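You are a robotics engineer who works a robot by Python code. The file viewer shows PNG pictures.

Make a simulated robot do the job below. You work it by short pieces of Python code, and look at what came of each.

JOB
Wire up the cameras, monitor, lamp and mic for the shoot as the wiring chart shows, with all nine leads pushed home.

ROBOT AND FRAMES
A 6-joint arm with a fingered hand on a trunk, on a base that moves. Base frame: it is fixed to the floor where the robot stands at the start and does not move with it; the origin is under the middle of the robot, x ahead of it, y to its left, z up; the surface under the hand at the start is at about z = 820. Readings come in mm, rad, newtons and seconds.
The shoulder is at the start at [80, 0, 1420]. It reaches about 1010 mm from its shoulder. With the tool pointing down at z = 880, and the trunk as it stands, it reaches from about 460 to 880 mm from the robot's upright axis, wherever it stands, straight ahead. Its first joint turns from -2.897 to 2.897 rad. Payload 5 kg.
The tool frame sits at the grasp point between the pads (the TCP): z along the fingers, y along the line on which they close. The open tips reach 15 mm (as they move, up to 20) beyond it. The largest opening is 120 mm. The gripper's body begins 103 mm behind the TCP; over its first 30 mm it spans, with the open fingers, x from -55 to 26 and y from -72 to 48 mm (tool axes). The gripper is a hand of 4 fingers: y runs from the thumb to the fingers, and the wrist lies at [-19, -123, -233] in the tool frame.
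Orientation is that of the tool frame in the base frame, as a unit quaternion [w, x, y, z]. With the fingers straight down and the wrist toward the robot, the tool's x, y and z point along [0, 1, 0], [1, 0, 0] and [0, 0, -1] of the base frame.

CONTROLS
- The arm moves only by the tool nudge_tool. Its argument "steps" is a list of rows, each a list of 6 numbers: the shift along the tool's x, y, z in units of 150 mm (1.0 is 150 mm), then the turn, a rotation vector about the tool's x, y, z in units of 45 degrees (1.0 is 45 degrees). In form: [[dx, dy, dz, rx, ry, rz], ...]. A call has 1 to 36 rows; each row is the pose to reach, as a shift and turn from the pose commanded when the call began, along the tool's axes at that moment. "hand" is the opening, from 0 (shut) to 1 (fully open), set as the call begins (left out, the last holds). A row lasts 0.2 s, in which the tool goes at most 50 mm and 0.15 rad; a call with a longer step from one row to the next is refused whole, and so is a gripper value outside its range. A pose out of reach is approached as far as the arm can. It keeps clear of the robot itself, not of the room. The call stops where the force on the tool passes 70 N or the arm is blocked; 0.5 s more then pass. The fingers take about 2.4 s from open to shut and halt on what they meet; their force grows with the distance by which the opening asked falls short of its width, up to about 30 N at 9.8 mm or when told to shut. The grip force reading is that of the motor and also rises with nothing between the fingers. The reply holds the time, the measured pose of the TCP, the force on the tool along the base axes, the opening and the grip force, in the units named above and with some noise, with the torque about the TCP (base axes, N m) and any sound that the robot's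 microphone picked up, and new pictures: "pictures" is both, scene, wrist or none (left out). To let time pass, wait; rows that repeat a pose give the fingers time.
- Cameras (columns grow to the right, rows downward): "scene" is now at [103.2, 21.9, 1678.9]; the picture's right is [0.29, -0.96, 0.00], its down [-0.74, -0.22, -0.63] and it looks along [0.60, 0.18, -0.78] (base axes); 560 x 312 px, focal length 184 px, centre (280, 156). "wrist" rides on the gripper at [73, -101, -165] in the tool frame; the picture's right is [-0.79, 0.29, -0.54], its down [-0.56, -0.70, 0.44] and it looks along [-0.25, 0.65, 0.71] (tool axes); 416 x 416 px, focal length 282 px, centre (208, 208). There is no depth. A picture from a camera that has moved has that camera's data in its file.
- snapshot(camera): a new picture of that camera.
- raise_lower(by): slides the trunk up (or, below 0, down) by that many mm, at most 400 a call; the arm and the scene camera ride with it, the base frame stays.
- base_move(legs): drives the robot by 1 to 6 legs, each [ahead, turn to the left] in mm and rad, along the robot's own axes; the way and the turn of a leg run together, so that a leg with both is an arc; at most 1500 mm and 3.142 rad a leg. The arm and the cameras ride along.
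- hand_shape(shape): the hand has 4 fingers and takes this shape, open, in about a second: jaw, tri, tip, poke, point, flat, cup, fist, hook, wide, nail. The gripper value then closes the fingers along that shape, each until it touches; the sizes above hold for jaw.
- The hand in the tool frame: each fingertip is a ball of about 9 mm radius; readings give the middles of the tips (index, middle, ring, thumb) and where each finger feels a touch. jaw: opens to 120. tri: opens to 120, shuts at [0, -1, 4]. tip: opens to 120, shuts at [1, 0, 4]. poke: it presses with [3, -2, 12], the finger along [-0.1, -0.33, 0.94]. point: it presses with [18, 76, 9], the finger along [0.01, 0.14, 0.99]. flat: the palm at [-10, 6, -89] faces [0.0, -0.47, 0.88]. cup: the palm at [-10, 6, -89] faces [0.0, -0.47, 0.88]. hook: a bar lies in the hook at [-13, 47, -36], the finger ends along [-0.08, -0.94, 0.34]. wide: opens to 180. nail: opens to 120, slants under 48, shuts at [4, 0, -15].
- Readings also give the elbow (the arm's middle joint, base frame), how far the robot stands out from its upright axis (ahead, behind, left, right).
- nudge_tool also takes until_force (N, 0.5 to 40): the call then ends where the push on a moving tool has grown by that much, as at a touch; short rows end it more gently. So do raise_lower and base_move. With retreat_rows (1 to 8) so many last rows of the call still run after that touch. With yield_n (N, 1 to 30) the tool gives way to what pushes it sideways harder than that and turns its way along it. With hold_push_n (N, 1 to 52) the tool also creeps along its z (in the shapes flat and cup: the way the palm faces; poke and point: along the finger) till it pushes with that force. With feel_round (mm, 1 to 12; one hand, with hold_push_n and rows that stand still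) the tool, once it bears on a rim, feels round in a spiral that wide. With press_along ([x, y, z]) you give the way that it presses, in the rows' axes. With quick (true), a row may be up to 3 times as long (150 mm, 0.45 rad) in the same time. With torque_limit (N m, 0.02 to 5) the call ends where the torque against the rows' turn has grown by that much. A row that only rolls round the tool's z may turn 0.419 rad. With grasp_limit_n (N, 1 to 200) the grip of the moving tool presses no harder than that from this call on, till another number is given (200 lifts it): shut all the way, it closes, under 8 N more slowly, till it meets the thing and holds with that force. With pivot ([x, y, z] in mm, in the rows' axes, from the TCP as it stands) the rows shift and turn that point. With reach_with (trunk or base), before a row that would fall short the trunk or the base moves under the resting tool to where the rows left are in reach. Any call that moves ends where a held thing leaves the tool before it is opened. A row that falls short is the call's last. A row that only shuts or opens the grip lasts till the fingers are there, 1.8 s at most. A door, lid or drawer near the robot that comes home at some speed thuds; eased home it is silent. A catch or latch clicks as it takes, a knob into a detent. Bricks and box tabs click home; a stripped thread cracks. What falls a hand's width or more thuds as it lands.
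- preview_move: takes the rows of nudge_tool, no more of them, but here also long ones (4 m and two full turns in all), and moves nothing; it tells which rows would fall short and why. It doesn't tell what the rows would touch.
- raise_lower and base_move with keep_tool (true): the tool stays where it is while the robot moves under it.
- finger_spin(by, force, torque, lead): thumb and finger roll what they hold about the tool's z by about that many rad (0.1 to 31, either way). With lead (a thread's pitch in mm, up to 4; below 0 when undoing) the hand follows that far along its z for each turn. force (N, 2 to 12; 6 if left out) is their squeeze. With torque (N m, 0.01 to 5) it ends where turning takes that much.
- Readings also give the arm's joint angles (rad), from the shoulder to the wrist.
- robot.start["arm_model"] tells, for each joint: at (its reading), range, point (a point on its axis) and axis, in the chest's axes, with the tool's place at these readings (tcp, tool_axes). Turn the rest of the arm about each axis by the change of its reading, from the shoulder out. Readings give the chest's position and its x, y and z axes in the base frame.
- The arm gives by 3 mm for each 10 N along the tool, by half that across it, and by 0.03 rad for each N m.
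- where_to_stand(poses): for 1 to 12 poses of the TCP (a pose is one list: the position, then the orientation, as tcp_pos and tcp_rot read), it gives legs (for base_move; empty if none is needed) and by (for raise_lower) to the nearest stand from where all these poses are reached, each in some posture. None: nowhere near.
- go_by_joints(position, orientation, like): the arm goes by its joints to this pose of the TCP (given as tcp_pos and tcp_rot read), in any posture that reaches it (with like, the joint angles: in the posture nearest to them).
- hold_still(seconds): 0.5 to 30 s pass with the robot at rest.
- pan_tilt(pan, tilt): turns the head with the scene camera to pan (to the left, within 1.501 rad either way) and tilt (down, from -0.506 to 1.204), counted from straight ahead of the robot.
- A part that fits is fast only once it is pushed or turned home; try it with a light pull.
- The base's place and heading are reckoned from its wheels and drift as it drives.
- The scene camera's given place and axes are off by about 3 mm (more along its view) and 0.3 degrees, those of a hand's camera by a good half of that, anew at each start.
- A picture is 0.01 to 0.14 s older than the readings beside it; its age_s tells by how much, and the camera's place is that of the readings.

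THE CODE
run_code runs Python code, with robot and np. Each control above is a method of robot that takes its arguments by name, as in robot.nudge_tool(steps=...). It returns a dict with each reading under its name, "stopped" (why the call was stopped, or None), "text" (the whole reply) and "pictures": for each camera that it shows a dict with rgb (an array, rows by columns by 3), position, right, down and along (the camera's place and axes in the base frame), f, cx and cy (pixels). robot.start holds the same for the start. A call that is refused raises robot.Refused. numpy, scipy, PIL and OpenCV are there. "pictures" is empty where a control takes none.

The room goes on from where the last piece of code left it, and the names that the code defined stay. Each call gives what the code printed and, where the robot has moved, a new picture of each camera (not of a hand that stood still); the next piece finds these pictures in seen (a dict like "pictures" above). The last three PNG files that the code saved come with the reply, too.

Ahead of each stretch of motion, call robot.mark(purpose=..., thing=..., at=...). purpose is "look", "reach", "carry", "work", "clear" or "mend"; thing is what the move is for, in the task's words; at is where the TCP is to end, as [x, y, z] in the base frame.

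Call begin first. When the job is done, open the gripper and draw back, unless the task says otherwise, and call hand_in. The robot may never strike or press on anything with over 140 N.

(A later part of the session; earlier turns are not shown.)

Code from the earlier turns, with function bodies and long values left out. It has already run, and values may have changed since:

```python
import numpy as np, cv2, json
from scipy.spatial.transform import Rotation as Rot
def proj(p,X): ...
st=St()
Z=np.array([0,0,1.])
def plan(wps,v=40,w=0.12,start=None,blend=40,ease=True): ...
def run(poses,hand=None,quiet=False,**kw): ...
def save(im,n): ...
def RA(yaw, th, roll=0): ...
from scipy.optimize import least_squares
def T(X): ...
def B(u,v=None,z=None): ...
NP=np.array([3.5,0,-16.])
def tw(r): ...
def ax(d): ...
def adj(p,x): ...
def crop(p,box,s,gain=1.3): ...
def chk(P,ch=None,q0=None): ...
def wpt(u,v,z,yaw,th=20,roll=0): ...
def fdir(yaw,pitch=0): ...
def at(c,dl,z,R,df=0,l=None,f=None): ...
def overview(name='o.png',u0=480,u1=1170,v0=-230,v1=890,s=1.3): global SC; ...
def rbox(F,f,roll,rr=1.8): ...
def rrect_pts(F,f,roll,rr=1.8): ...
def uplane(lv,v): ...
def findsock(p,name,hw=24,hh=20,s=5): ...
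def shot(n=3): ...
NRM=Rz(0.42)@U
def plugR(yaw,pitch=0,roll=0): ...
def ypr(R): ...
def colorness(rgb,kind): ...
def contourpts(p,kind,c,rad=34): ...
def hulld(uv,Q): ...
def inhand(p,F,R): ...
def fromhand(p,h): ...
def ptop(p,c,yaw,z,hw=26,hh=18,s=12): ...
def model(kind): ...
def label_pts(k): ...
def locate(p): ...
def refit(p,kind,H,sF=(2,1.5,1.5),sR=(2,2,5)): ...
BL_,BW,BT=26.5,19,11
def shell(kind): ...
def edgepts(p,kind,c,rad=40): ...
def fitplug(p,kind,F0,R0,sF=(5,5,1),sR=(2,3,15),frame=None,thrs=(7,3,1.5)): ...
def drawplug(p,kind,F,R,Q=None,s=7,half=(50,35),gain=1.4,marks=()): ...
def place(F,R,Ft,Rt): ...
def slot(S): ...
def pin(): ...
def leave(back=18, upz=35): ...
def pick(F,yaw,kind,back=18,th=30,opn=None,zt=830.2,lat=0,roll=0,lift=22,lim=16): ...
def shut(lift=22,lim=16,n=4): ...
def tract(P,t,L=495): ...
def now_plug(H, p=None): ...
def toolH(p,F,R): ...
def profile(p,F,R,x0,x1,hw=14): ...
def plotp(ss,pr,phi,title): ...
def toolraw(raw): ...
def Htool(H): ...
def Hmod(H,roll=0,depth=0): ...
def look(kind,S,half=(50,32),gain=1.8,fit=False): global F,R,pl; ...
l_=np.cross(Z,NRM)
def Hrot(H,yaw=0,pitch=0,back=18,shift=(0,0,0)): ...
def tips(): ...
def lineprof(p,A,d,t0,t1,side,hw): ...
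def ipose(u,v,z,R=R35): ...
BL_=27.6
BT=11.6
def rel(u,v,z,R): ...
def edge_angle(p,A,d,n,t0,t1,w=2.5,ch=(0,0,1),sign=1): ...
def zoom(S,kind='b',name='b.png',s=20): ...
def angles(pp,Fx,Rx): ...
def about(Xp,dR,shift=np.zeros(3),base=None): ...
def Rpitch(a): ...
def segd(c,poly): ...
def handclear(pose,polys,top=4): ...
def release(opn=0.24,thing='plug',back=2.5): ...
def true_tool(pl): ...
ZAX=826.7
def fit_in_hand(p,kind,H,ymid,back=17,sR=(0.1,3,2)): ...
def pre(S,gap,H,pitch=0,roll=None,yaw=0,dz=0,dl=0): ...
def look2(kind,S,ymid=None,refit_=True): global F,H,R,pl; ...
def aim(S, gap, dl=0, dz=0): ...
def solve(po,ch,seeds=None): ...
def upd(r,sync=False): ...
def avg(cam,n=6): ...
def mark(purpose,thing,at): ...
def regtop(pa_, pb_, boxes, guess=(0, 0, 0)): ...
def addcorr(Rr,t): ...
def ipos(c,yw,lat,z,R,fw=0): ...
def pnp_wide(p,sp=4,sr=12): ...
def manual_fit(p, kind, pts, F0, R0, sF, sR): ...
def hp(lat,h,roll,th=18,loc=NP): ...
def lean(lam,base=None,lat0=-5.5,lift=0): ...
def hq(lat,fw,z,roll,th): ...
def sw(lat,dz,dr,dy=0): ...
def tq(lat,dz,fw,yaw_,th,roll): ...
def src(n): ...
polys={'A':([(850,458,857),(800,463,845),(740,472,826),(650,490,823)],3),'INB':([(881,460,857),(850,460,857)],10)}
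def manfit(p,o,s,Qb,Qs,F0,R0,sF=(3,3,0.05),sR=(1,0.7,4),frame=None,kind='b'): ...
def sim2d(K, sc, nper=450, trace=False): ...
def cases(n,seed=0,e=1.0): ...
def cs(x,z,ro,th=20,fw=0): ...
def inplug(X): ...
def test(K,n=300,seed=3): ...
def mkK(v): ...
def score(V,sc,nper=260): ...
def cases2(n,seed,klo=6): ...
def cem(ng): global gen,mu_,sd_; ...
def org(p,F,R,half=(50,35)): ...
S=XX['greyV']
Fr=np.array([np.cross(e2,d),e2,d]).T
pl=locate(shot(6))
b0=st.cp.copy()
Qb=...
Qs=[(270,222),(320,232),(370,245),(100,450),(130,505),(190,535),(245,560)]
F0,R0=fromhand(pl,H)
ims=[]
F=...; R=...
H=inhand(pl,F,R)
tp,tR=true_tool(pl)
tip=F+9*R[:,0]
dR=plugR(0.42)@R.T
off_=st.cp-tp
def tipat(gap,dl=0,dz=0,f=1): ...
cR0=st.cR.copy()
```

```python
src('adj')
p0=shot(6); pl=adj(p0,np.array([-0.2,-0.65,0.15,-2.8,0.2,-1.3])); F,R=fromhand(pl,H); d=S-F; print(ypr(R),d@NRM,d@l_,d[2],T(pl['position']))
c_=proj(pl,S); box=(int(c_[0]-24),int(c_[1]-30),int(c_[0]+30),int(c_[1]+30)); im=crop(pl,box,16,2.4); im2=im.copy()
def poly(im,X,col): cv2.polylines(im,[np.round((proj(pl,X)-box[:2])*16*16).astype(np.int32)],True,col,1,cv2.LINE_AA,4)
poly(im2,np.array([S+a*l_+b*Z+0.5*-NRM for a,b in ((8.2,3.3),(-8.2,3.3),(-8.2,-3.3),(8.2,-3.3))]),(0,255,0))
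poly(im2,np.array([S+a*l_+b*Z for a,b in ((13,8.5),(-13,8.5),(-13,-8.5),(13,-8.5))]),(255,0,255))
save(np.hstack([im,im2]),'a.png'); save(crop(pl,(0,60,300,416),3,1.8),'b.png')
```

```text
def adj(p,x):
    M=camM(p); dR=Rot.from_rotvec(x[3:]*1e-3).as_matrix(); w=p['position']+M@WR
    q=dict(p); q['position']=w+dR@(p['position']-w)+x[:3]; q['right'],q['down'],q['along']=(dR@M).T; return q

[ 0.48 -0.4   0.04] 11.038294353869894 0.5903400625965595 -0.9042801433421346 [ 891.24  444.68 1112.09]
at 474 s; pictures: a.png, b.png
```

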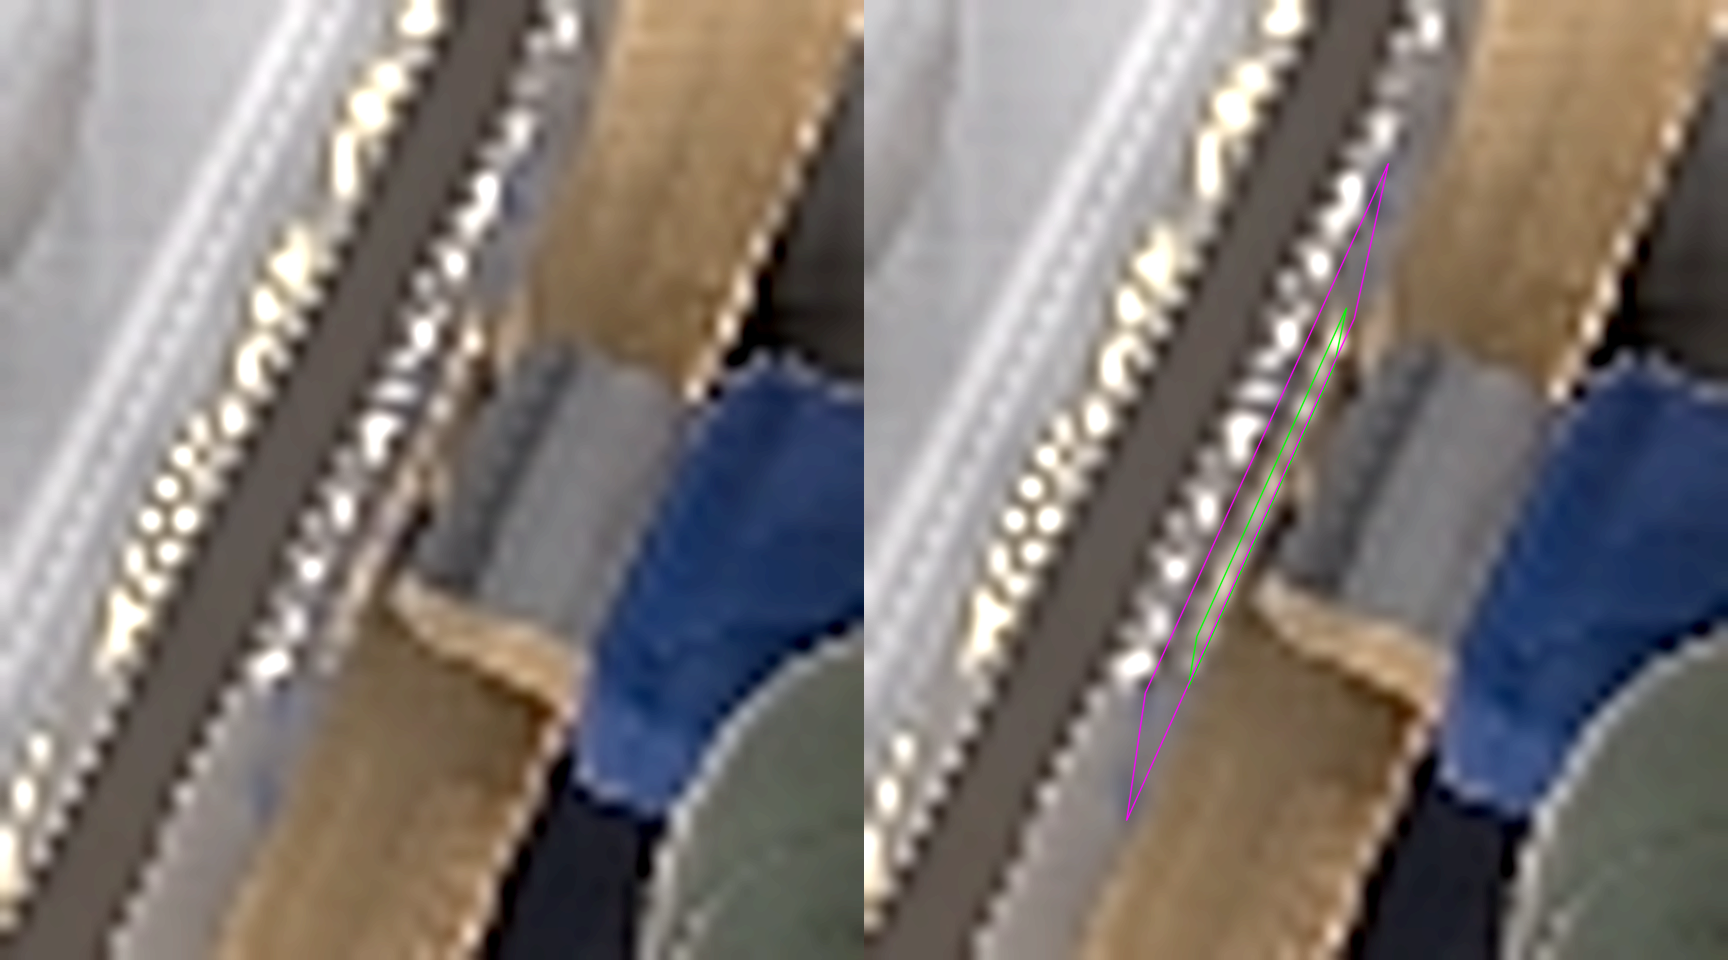

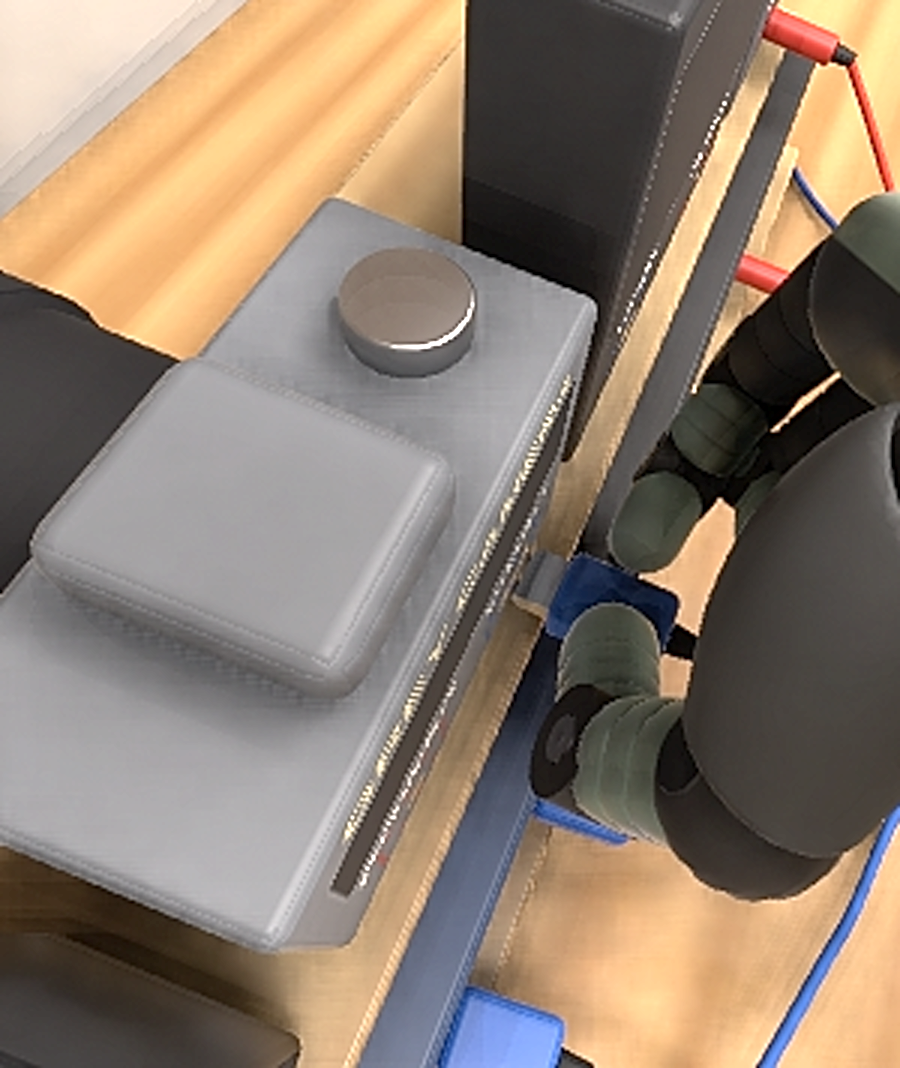

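```python
XA=np.array([-0.2,-0.65,0.15,-2.8,0.2,-1.3])
def look3(S,XA):
    global pl,F,R
    pl=adj(shot(6),XA); F,R=fromhand(pl,H); d=S-F; print(ypr(R),'to go: along %.1f left %.1f up %.1f'%(d@NRM,d@l_,d[2]))
    c_=proj(pl,S); box=(int(c_[0]-16),int(c_[1]-26),int(c_[0]+38),int(c_[1]+30)); im=crop(pl,box,16,2.4); im2=im.copy()
    poly=lambda X,col: cv2.polylines(im2,[np.round((X-box[:2])*16*16).astype(np.int32)],True,col,1,cv2.LINE_AA,4)
    poly(proj(pl,np.array([S+a*l_+b*Z-0.5*NRM for a,b in ((8.2,3.3),(-8.2,3.3),(-8.2,-3.3),(8.2,-3.3))])),(0,255,0))
    poly(cv2.convexHull(proj(pl,F+model('b')@R.T).astype(np.float32))[:,0],(0,255,255))
    save(np.hstack([im,im2]),'a.png')
b0=st.cp+1.1*l_-0.6*Z
r=run([(b0+d*NRM,st.cR) for d in (0,1.5,3,4.5,6,7.5)],until_force=3.2)
look3(S,XA)
```

```text
STOPPED stopped in row 5: the force on the tool changed by as much as was asked; the commanded pose now lies on the row's line, as far along as the tool got
clock: 475.1 | tcp_pos: [917.0, 271.1, 920.2] | contact_force: [0.4, -0.9, 1.0] | ft_torque: [0.01, 0.01, 0.0] | width: 8.3 | finger_force: 13.9 | touch: [[0.3, 6.7, -7.3], -, -, [-1.0, -11.9, -6.5]] | joint angles: [0.297, 0.642, 0.0, 1.648, -0.396, -1.805, 1.216] | joints allow a turn about the tool's z of: [0.349, -3.491] | stopped in row 5: the force on the tool changed by as much as was asked; the commanded pose now lies on the row's line, as far along as the tool got
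[ 0.51 -0.38  0.06] to go: along 7.7 left -0.5 up -1.1
at 475 s; pictures: scene, wrist, a.png
```

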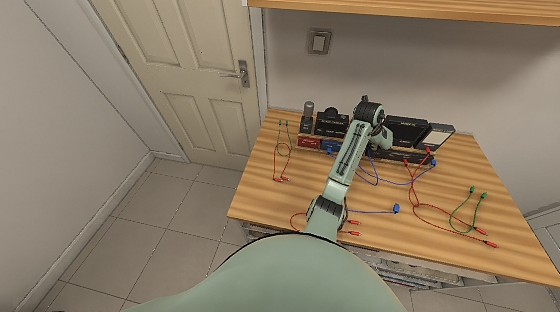

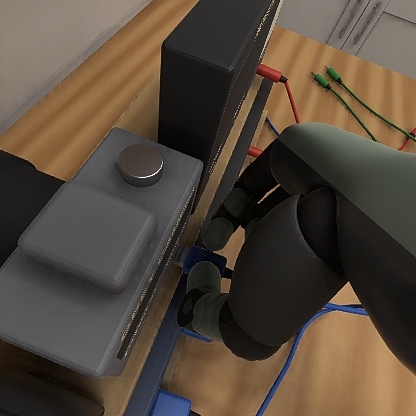

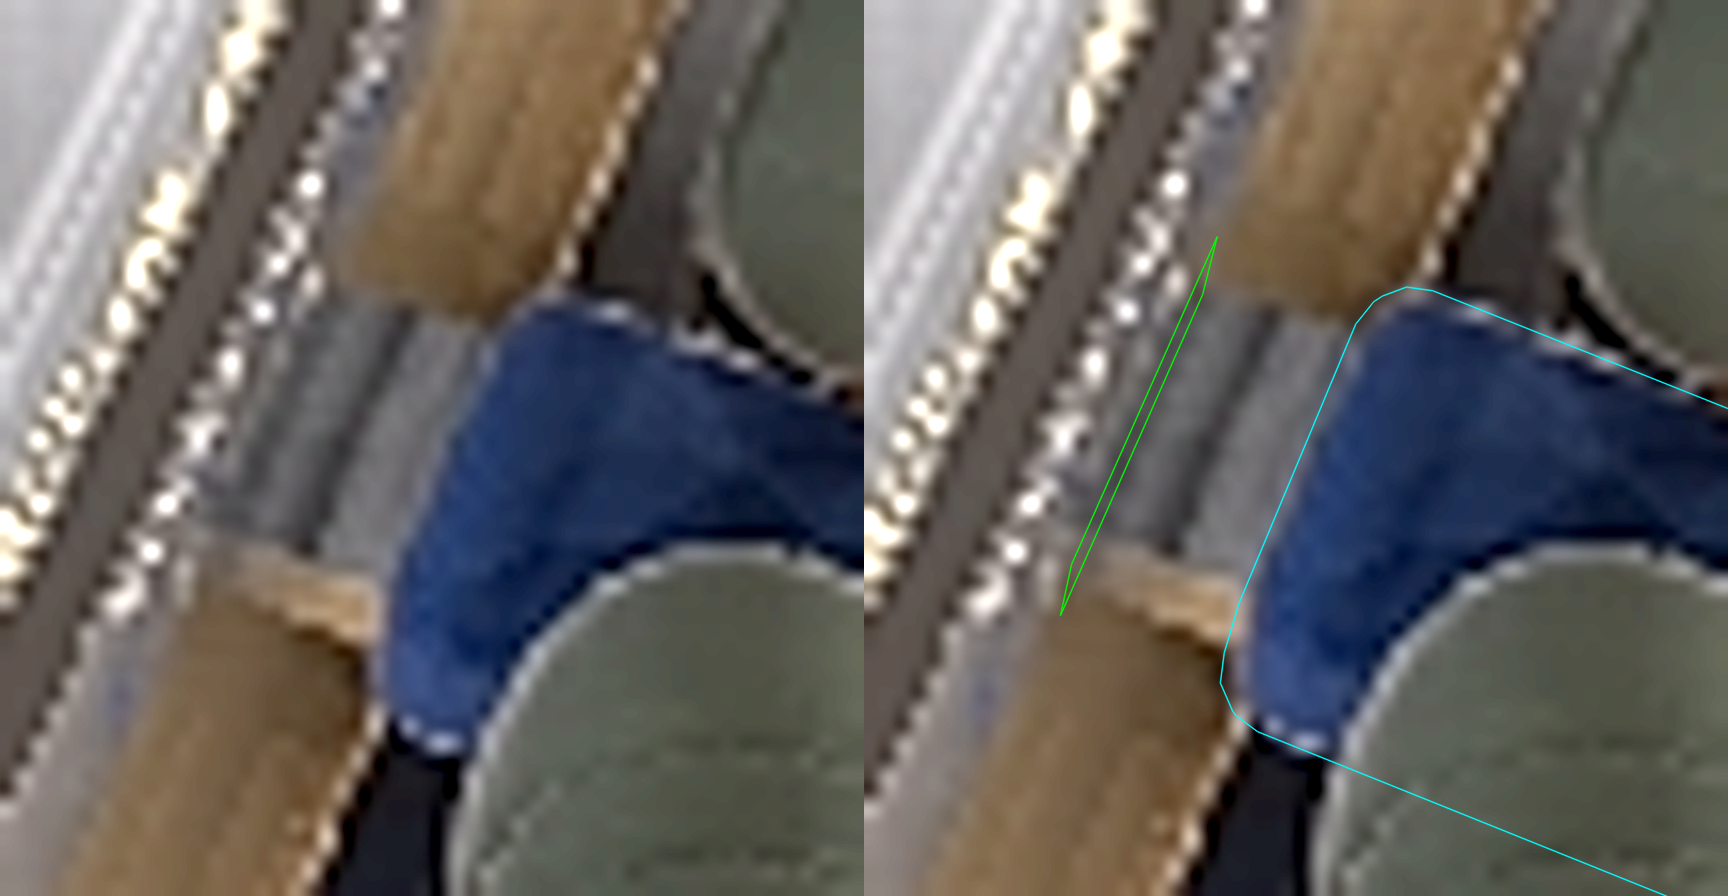

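```python
b0=st.cp-0.3*Z
r=run([(b0+d*NRM,st.cR) for d in (1.2,2.4,3.6,4.8,6)],until_force=6.5)
look3(S,XA)
```

```text
STOPPED stopped in row 5: the force on the tool changed by as much as was asked; the commanded pose now lies on the row's line, as far along as the tool got
clock: 476.6 | tcp_pos: [918.3, 272.3, 920.3] | contact_force: [-0.1, 1.2, 0.8] | ft_torque: [0.05, -0.03, 0.0] | width: 8.4 | finger_force: 25.8 | touch: [[-0.9, 6.8, -7.0], -, -, [-3.3, -12.8, -5.5]] | joint angles: [0.297, 0.648, 0.0, 1.639, -0.394, -1.801, 1.218] | joints allow a turn about the tool's z of: [0.349, -4.014] | stopped in row 5: the force on the tool changed by as much as was asked; the commanded pose now lies on the row's line, as far along as the tool got
[ 0.45 -0.42 -0.01] to go: along 5.9 left 0.5 up -1.7
at 477 s; pictures: scene, wrist, a.png
```

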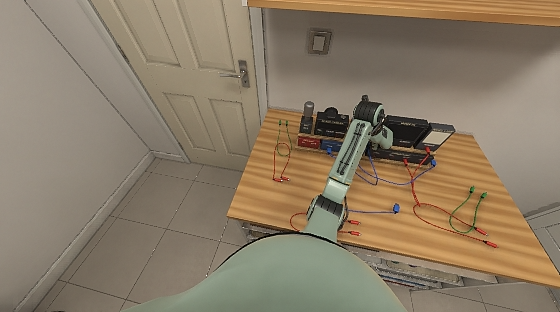

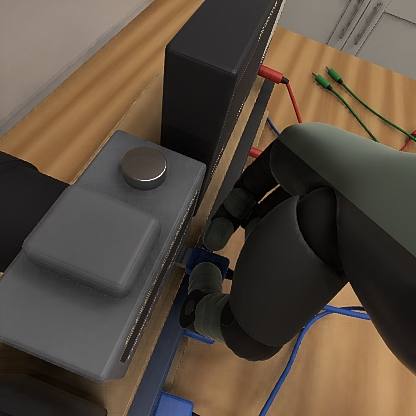

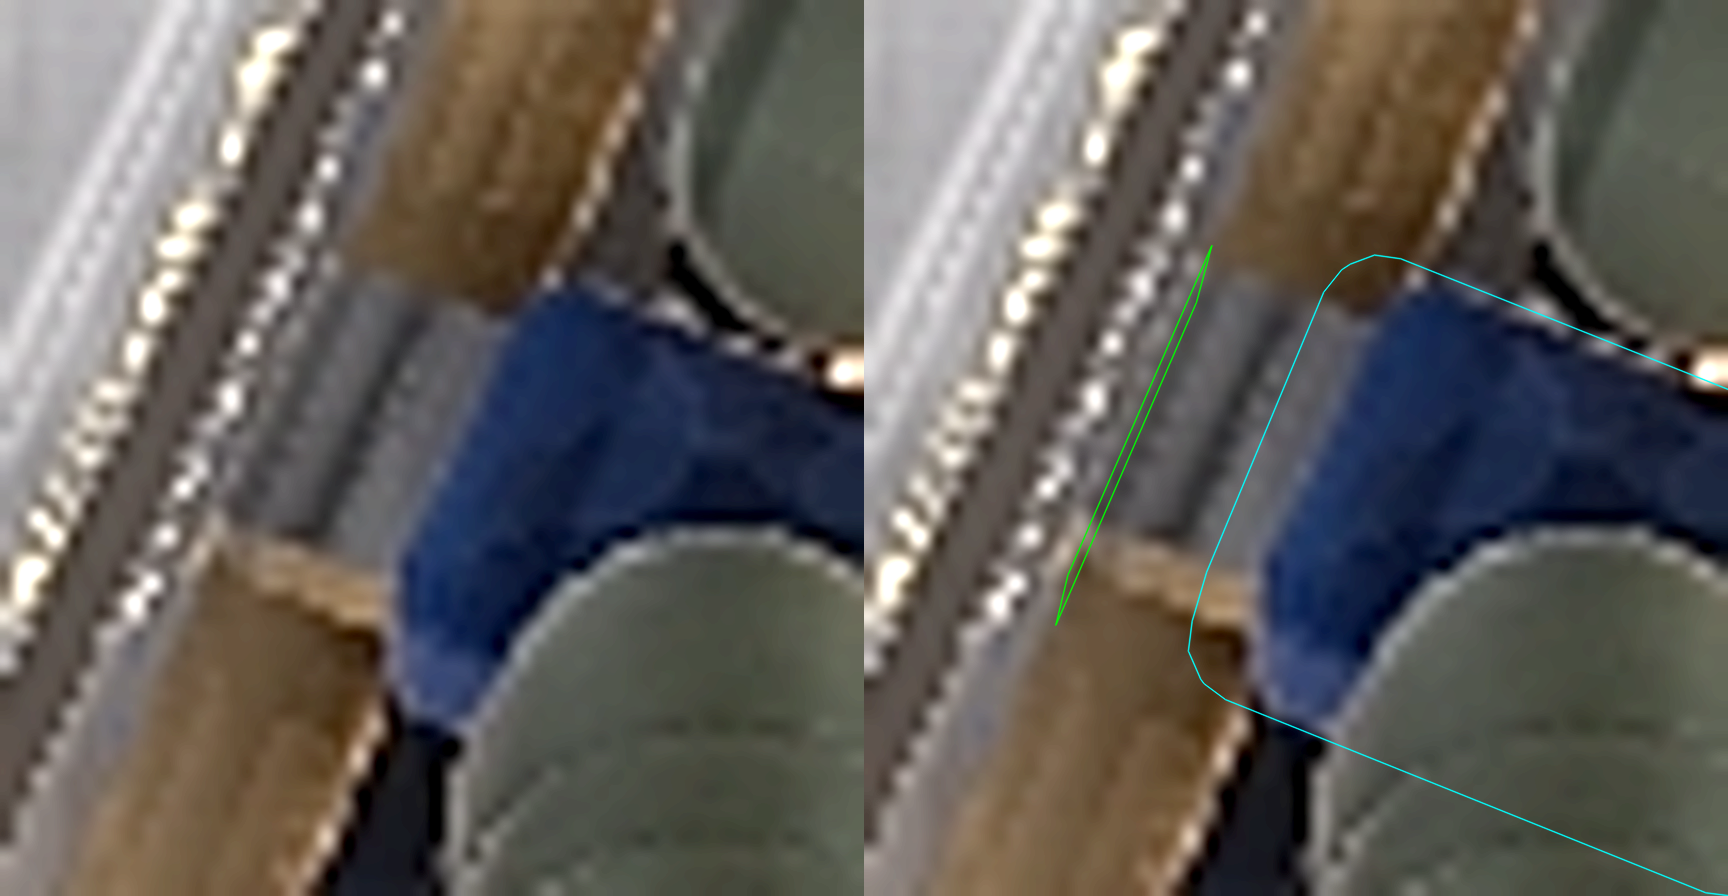

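```python
H=Hrot(H,shift=(-2.3,0,0))
b0=st.cp-1.7*Z+0.5*l_
r=run([(st.cp-1.2*NRM,st.cR)]+[(b0+d*NRM,st.cR) for d in (-1.2,0.3,1.8,3.3,4.8,6)],until_force=5.5)
look3(S,XA)
```

```text
clock: 478.8 | tcp_pos: [924.5, 272.7, 917.0] | contact_force: [-0.9, 0.2, -0.1] | ft_torque: [-0.01, 0.0, -0.01] | width: 8.7 | finger_force: 11.5 | touch: [[-0.9, 6.6, -6.5], -, -, [-0.7, -12.9, -7.0]] | joint angles: [0.291, 0.654, 0.0, 1.616, -0.396, -1.787, 1.229] | joints allow a turn about the tool's z of: [0.349, -3.665]
[ 0.48 -0.36 -0.01] to go: along 2.1 left 0.8 up 2.3
at 479 s; pictures: scene, wrist, a.png
```

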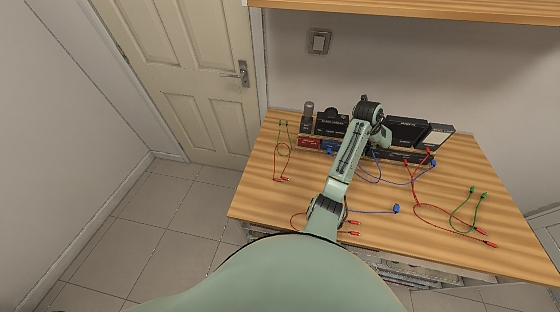

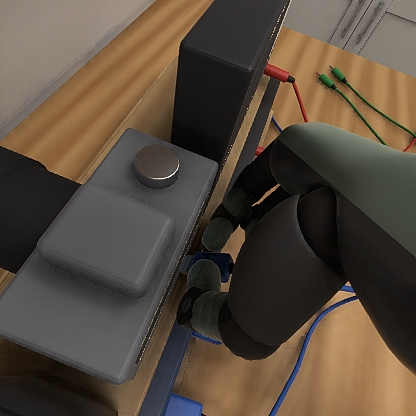

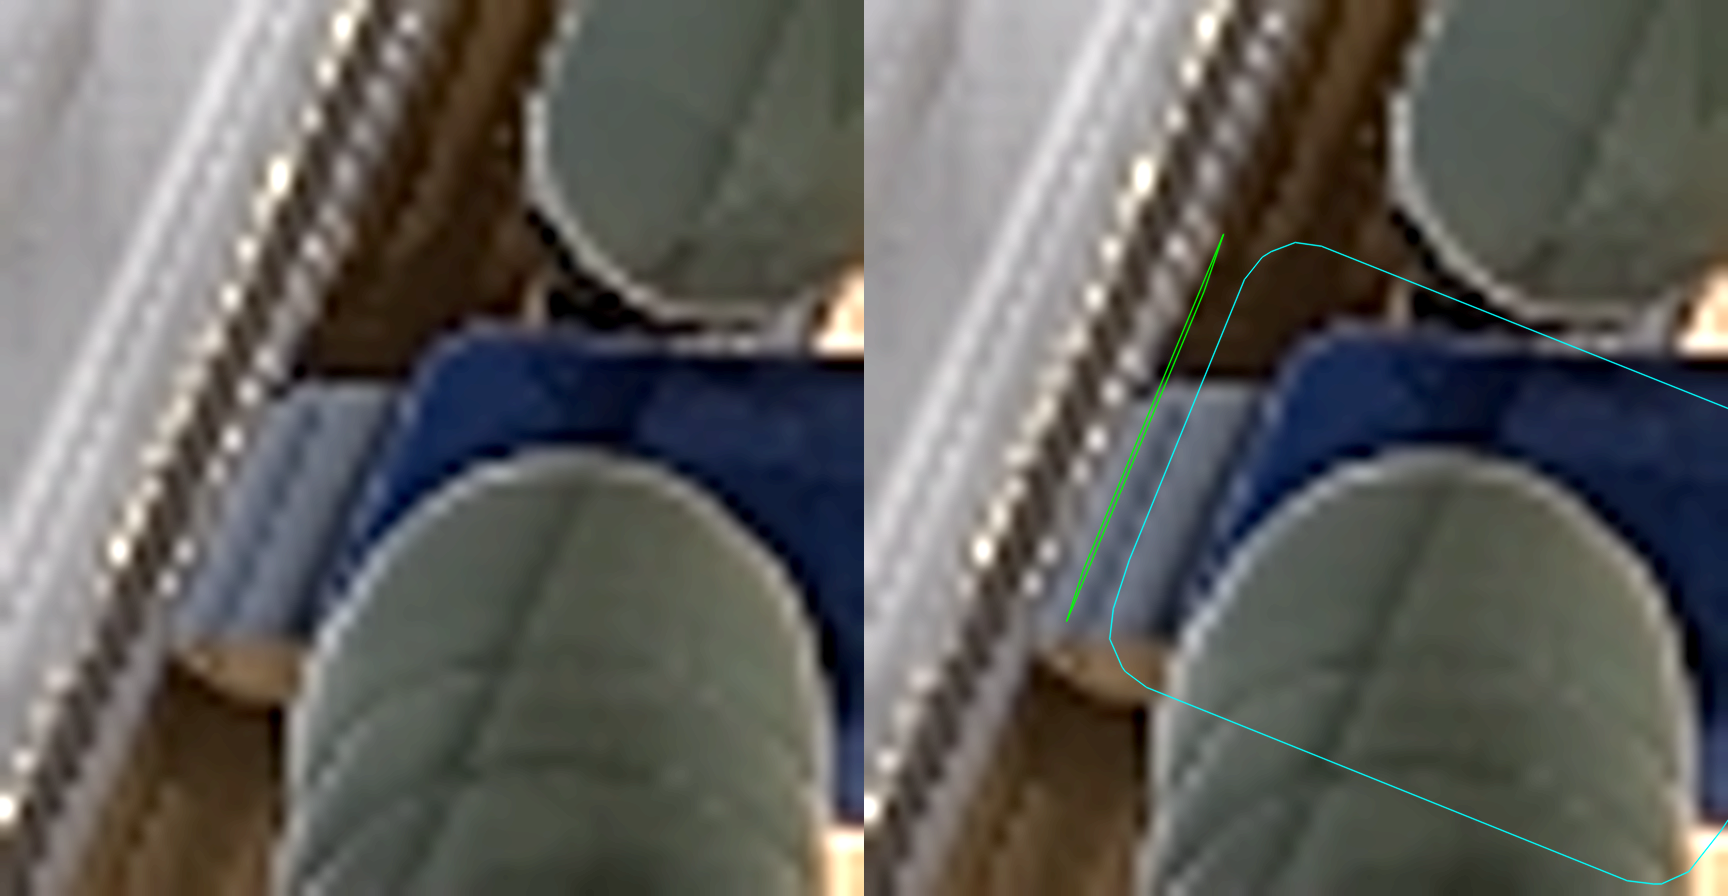

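```python
e=wpt(822,288,853,-4,33); 
P=plan([(st.cp-22*NRM+3*Z,st.cR),wpt(835,320,915,-4,30,2),e],v=26,blend=20); qs=chk(P); print(qs.min(0),handclear(wpt(822,288,833,-4,33),polys))
mark('mend','blue lead plug for GREY CAMERA VIDEO: grip it deeper',wpt(822,288,833,-4,33)[0])
r=run(P,quiet=True); print(pin(),tw(r))
r=run([wpt(822,288,z,-4,33) for z in (848,843,839,836,833)],until_force=4); print(pin(),tw(r))
pl=locate(shot(4)); tp,tR=true_tool(pl); OFF=st.cp-tp; print(OFF,T(tp+tR@NP)); save(crop(pl,(165,225,245,285),14,2.0),'a.png')
```

```text
n 8 worst 0.0 qend [0.43, 0.33, 0.0, 1.77, -0.43, -1.38, 1.33] maxstep 0.08
clear [('thk', 'grey', 17, 0), ('dip', 'mon', 19, 0), ('ring', 'table', 22, 7), ('dip', 'shelfb', 22, 0)]
[ 0.3   0.33  0.    1.66 -0.44 -1.81  1.21] [(-1, 'ring', 'B'), (2, 'ring', 'table'), (3, 'ringp', 'B'), (5, 'ringp', 'table')]
[824.27 287.33 851.34] [[825.6, 282.4, 841.4], None, None, [827.7, 299.7, 841.3]]
STOPPED stopped in row 5: the force on the tool changed by as much as was asked; the commanded pose now lies on the row's line, as far along as the tool got
clock: 483.0 | tcp_pos: [847.2, 196.3, 825.0] | contact_force: [-0.2, -0.2, 0.8] | ft_torque: [0.01, -0.04, 0.0] | width: 6.6 | finger_force: 17.7 | touch: [[0.1, 6.9, -4.9], -, -, [-0.6, -11.7, -5.6]] | joint angles: [0.431, 0.326, 0.0, 1.742, -0.431, -1.351, 1.344] | joints allow a turn about the tool's z of: [1.222, -3.84] | stopped in row 5: the force on the tool changed by as much as was asked; the commanded pose now lies on the row's line, as far along as the tool got
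[821.85 288.27 840.34] [[824.5, 281.2, 829.1], None, None, [824.9, 299.8, 829.4]]
pnp n 16 med err 0.18 x [ 0.05 -1.67  0.01 -0.01  1.25 -0.07]
[0.44 0.14 0.73] [821.53 288.08 839.64]
at 483 s; pictures: scene, wrist, a.png
```

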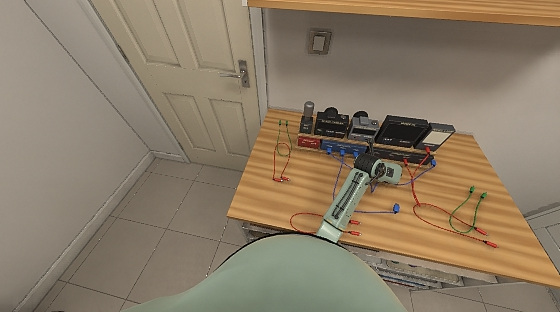

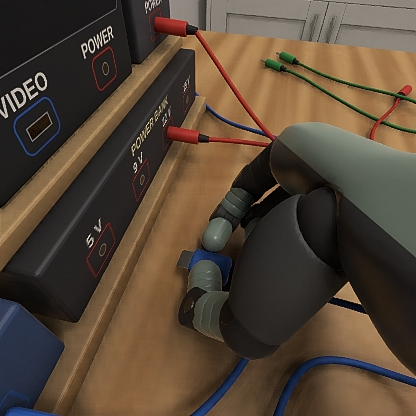

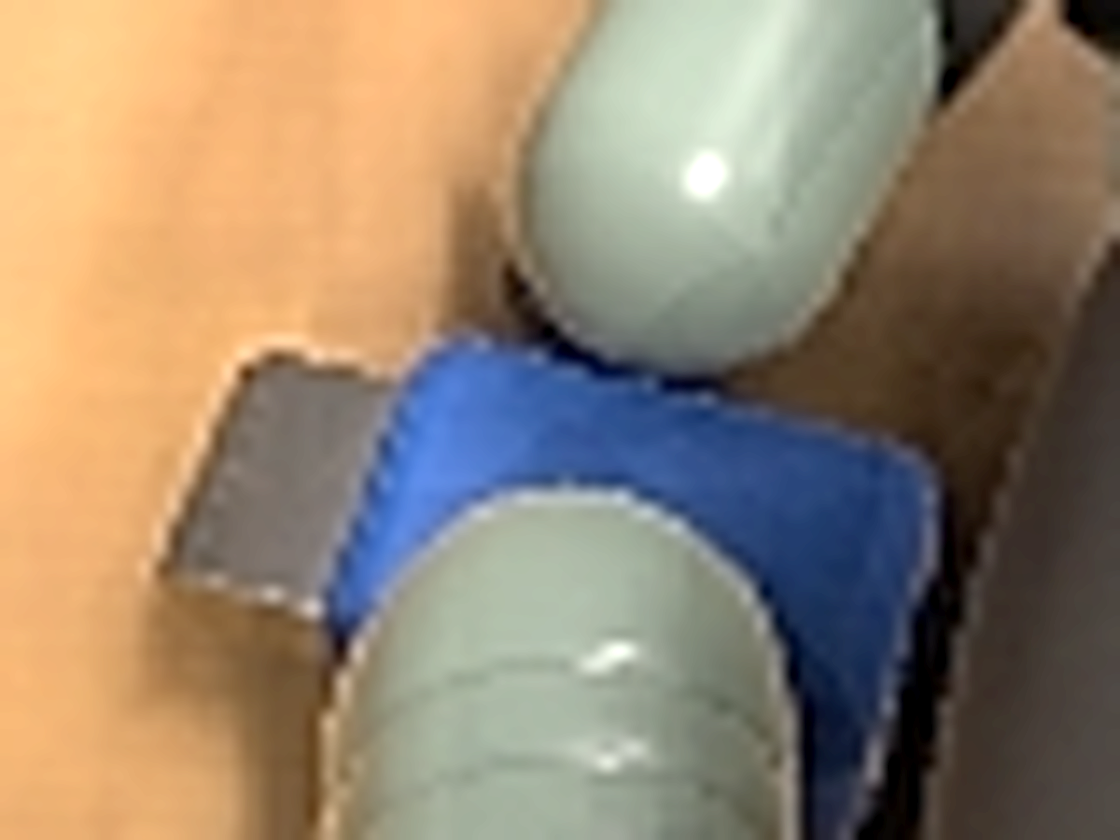

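```python
Qb=[(460,340),(560,355),(700,392),(850,432),(925,462),(940,510),(905,660),(870,800),(415,365),(330,590)]
Qs=[(265,350),(370,372),(235,380),(195,480),(160,570),(165,610),(230,640),(310,660)]
F,R=manfit(pl,np.array([165,225]),14,Qb,Qs,B(836,290,ZAX),plugR(-4),sF=(6,6,0.05),sR=(0.3,0.5,12)); print(T(F),ypr(R)); Ftab=F.copy(); yp=ypr(R)[0]; Rtab=plugR(yp)
c=F-17.5*fdir(yp); R0=RA(yp-3,33)
mark('mend','blue lead plug for GREY CAMERA VIDEO: grip it deeper',at(c,-0.6,832.6,R0)[0])
r=run([(st.cp,st.cR),at(c,-0.6,838,R0),at(c,-0.6,834.5,R0),at(c,-0.6,832.4,R0)],hand=0.18,quiet=True); print(pin(),r['contact_force'],tw(r),r['width'])
r=run([(st.cp,st.cR)]*2,hand=0,grasp_limit_n=16); print(tw(r))
pl=locate(shot(4)); tp,tR=true_tool(pl); print(T(tp+tR@NP)); save(crop(pl,(165,225,245,285),14,2.0),'a.png')
```

```text
res [-0.1  0.4  0.2  0.  -0.   0.2 -0.  -0.   0.   0.1  0.9  1.2 -0.2 -0.3
  0.1  0.4  1.1  1.1]
[835.39 289.57 826.7 ] [-2.55 -0.04 -0.04]
[819.36 289.86 833.62] [0.6, -0.1, 2.4] [] 22.2
clock: 486.2 | tcp_pos: [844.9, 197.2, 817.1] | contact_force: [-1.2, 0.1, 2.3] | mean force: [-0.12, -0.58, 2.33] | ft_torque: [-0.03, 0.1, 0.04] | width: 14.9 | finger_force: 15.6 | touch: [[4.6, 8.7, -12.5], -, -, [1.5, -10.7, -17.7]] | joint angles: [0.422, 0.311, 0.0, 1.738, -0.459, -1.337, 1.379] | joints allow a turn about the tool's z of: [1.396, -3.84]
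[[821.5, 280.2, 830.1], None, None, [817.8, 300.1, 832.7]]
pnp n 15 med err 0.17 x [-0.68 -0.77  0.33 -0.97  2.59 -1.98]
[817.89 288.97 832.23]
at 487 s; pictures: scene, wrist, a.png
```

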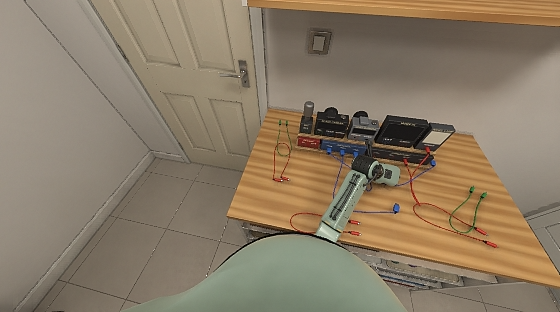

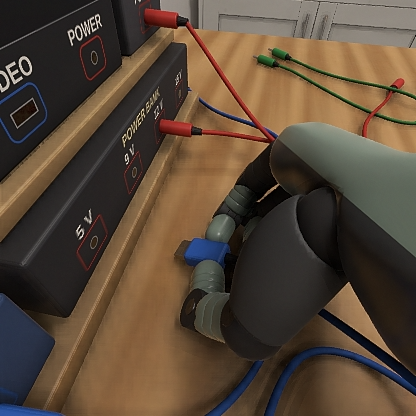

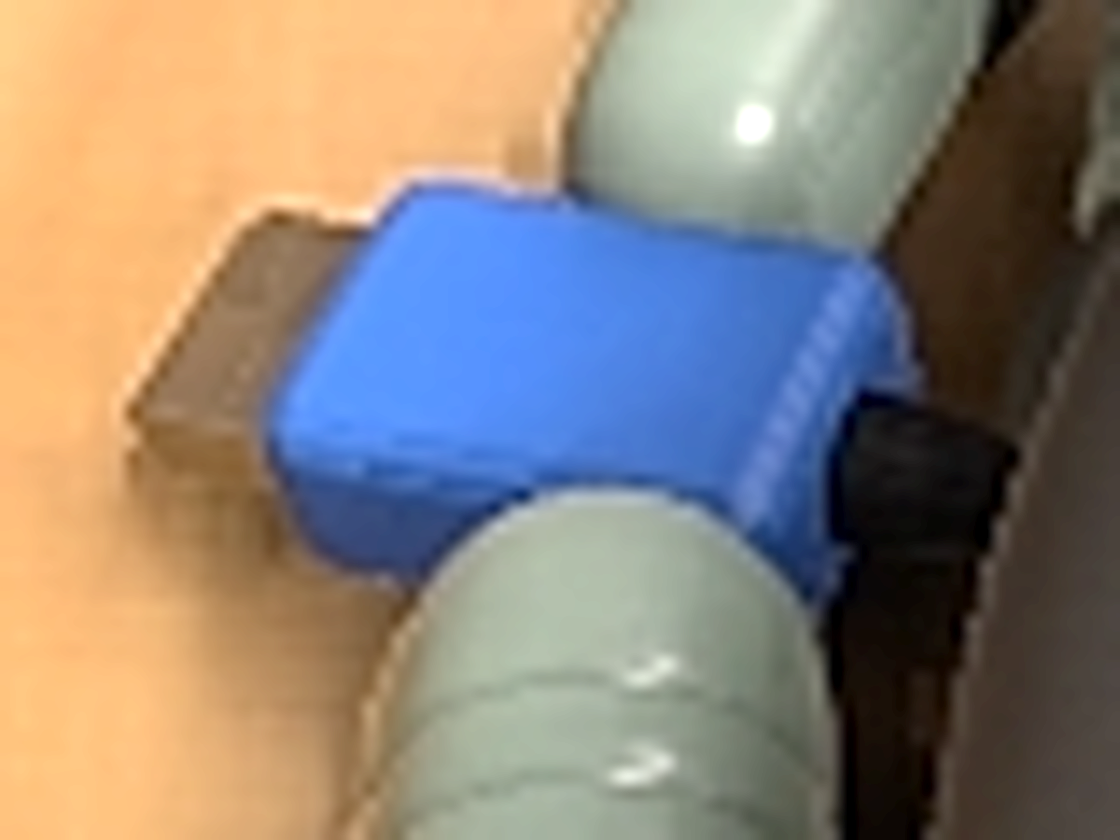

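```python
pl=locate(shot(6))
def fit2(p,o,s,Qb,Qs,lines,F0,R0,ymid,sR=(6,15,15),back=17):
    # outline points plus points on inner edges (each: two plug-frame ends, picture points); depth from the fingers
    cv=lambda q:np.array(q,float).reshape(-1,2)/s+o; Ms=[model('b'),shell('b')]; tp,tR=true_tool(p)
    pose=lambda x:(F0+x[:3],R0@Rot.from_rotvec(np.radians(x[3:])).as_matrix())
    def res(x):
        F,R=pose(x); out=[hulld(proj(p,F+M@R.T),cv(q))/0.5 for M,q in zip(Ms,(Qb,Qs)) if len(q)]
        for e,q in lines:
            a,b=proj(p,F+np.array(e,float)@R.T); n=np.array([a[1]-b[1],b[0]-a[0]]); out.append((cv(q)-a)@n/np.linalg.norm(n)/0.5)
        return np.concatenate(out+[[((tR.T@(F-back*R[:,0]-tp))[1]-ymid)/0.15],x[3:]/sR])
    s_=least_squares(res,np.zeros(6),loss='soft_l1'); print('res',(s_.fun[:-4]*0.5).round(1)); return pose(s_.x)
Qb=[(420,185),(500,193),(600,208),(760,240),(855,252),(895,300),(918,370),(825,600),(390,205),(335,305),(268,425),(290,520),(335,568),(400,585)]
Qs=[(275,212),(355,225),(245,230),(190,315),(128,412),(135,455),(200,490)]
near=lambda k:[[-3,BW/2-2.6+2.6*np.sin(k),BT/2-2.6+2.6*np.cos(k)],[-24,BW/2-2.6+2.6*np.sin(k),BT/2-2.6+2.6*np.cos(k)]]
rear=lambda k:[[-BL_+2.6-2.6*np.sin(k),6,BT/2-2.6+2.6*np.cos(k)],[-BL_+2.6-2.6*np.sin(k),-6,BT/2-2.6+2.6*np.cos(k)]]
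for k in (0.6,0.9):
    F,R=fit2(pl,np.array([165,225]),14,Qb,Qs,[(near(k),[(330,462),(430,480),(510,492)]),(rear(k),[(868,300),(815,400),(760,505)])],B(834,287,826),plugR(-12,-17),-1.0); print(T(F),ypr(R))
H=inhand(pl,F,R); t=Htool(H); print(t[0]-17*t[1][:,0],t[1].T)
save(drawplug(pl,'b',F,R,None,s=12,half=(40,30),gain=2.0),'a.png')
```

```text
pnp n 15 med err 0.22 x [-0.93 -1.02  0.29 -0.45  1.51 -1.52]
res [-0.2 -0.3 -0.  -0.1  0.3 -0.3 -0.2 -0.9  0.  -0.1 -0.2 -0.1 -0.7 -0.7
  0.7  0.9 -0.1 -0.4  0.6  0.8  1.5  0.4  0.  -0.4  0.6  0.2 -0.2]
[833.66 286.36 827.33] [-12.75 -15.83  -1.9 ]
res [-0.2 -0.4 -0.1 -0.4  0.  -0.1  0.  -0.1  0.1 -0.4 -0.8 -0.2 -0.6 -0.5
  0.9  1.   0.1 -0.4  0.5  0.9  1.8  0.2 -0.1 -0.5  0.  -0.1 -0.1]
[833.76 286.21 827.29] [-13.27 -17.38   1.25]
[  3.62  -0.94 -16.19] [[ 0.63  0.13  0.77]
 [ 0.13 -0.99  0.06]
 [ 0.77  0.07 -0.64]]
at 487 s; pictures: a.png
```

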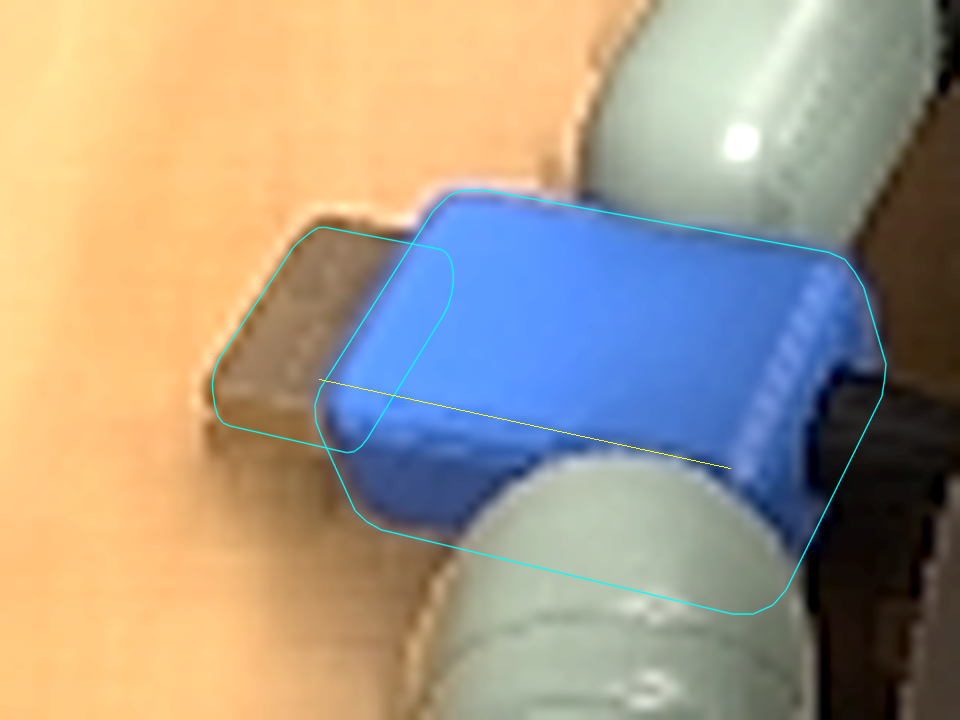

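```python
p=shot(4); save(crop(p,(0,0,416,416),2,1.5),'w.png')
overview('o.png',480,1170,-230,890,1.1)
print(T(st.p),st.q,st.chest[0],OFF,T(S))
print(Htool(H))
```

```text
[825.2  288.59 817.1 ] [ 0.42  0.31  0.    1.74 -0.46 -1.34  1.38] [ 223.19  602.72 1255.4 ] [0.44 0.14 0.73] [908.5  372.8  924.25]
(array([14.32,  1.29, -3.18]), array([[ 0.63,  0.13,  0.77],
       [ 0.13, -0.99,  0.07],
       [ 0.77,  0.06, -0.64]]))
at 487 s; pictures: w.png, o.png
```

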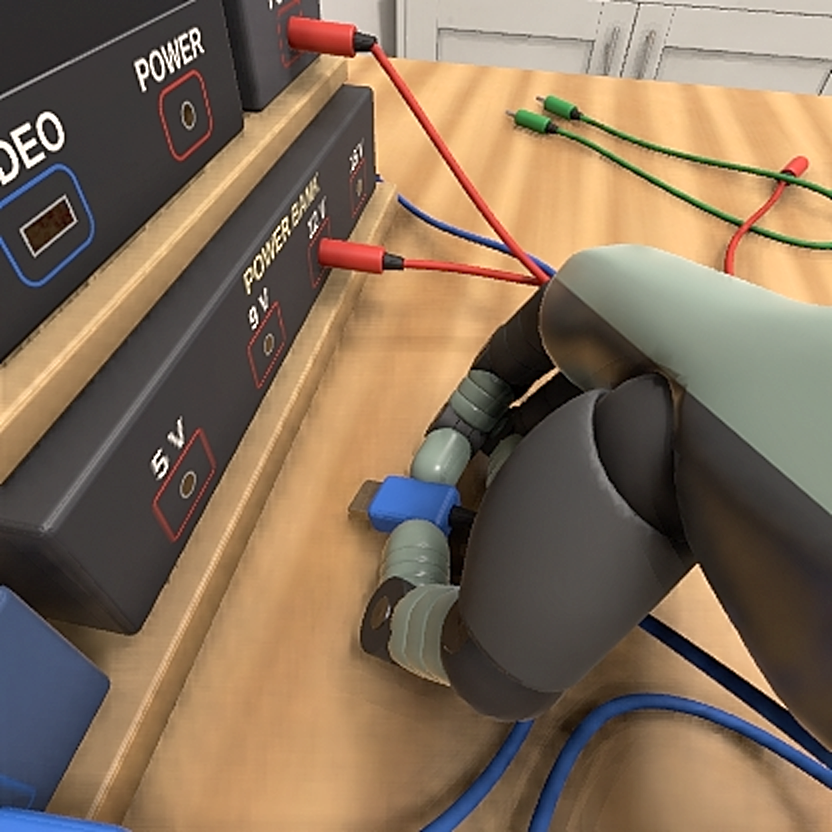

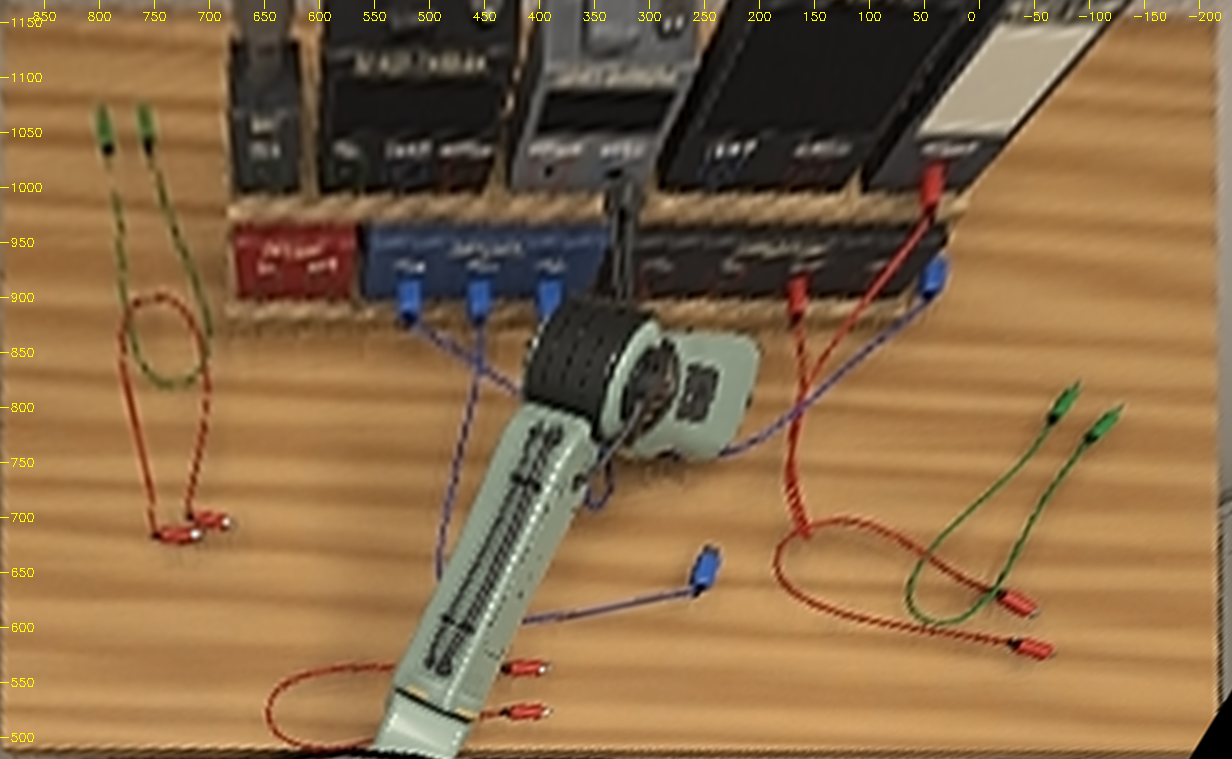

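```python
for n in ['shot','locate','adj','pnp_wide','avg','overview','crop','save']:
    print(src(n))
look('b',S)
po=pre(S,20,H)
print(T(po[0]), ypr(po[1]@Htool(H)[1]))
w1=(st.cp+30*Z-5*NRM,st.cR)
w2=(po[0]-15*NRM+8*Z,po[1])
P=plan([w1,w2,po],v=30,blend=25)
qs=chk(P)
print(st.r['fingertips'],st.r['touch'])
```

```text
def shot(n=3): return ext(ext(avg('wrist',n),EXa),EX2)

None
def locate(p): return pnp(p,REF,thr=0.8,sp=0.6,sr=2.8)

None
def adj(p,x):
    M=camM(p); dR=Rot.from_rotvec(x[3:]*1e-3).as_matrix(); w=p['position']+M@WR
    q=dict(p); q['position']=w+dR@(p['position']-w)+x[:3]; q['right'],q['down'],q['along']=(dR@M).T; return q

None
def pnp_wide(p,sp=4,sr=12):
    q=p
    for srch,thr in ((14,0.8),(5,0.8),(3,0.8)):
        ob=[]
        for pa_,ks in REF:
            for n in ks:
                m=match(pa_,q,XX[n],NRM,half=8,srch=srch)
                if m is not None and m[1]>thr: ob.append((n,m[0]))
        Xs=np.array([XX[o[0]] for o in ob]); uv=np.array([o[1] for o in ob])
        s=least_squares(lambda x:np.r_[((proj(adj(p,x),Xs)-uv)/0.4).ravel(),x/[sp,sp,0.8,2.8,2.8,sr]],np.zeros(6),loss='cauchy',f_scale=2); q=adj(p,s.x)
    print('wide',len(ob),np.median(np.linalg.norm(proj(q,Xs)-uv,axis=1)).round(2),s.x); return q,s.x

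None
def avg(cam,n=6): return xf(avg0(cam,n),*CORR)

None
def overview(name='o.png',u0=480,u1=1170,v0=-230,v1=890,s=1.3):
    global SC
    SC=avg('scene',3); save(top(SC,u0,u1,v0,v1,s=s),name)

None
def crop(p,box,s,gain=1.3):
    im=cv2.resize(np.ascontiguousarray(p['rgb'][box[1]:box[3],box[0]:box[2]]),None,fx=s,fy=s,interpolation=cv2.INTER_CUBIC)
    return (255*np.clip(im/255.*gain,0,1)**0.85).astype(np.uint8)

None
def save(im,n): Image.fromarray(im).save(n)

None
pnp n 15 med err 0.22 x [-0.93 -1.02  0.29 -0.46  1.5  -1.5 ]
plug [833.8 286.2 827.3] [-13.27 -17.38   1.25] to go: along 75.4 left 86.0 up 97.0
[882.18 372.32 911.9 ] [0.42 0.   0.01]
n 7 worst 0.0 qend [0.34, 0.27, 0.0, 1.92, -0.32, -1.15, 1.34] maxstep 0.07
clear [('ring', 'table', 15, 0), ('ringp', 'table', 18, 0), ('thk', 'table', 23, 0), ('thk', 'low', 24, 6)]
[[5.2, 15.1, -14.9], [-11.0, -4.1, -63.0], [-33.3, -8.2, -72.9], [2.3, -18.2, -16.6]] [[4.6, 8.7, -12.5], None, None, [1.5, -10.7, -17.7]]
at 487 s; pictures: a.png
```

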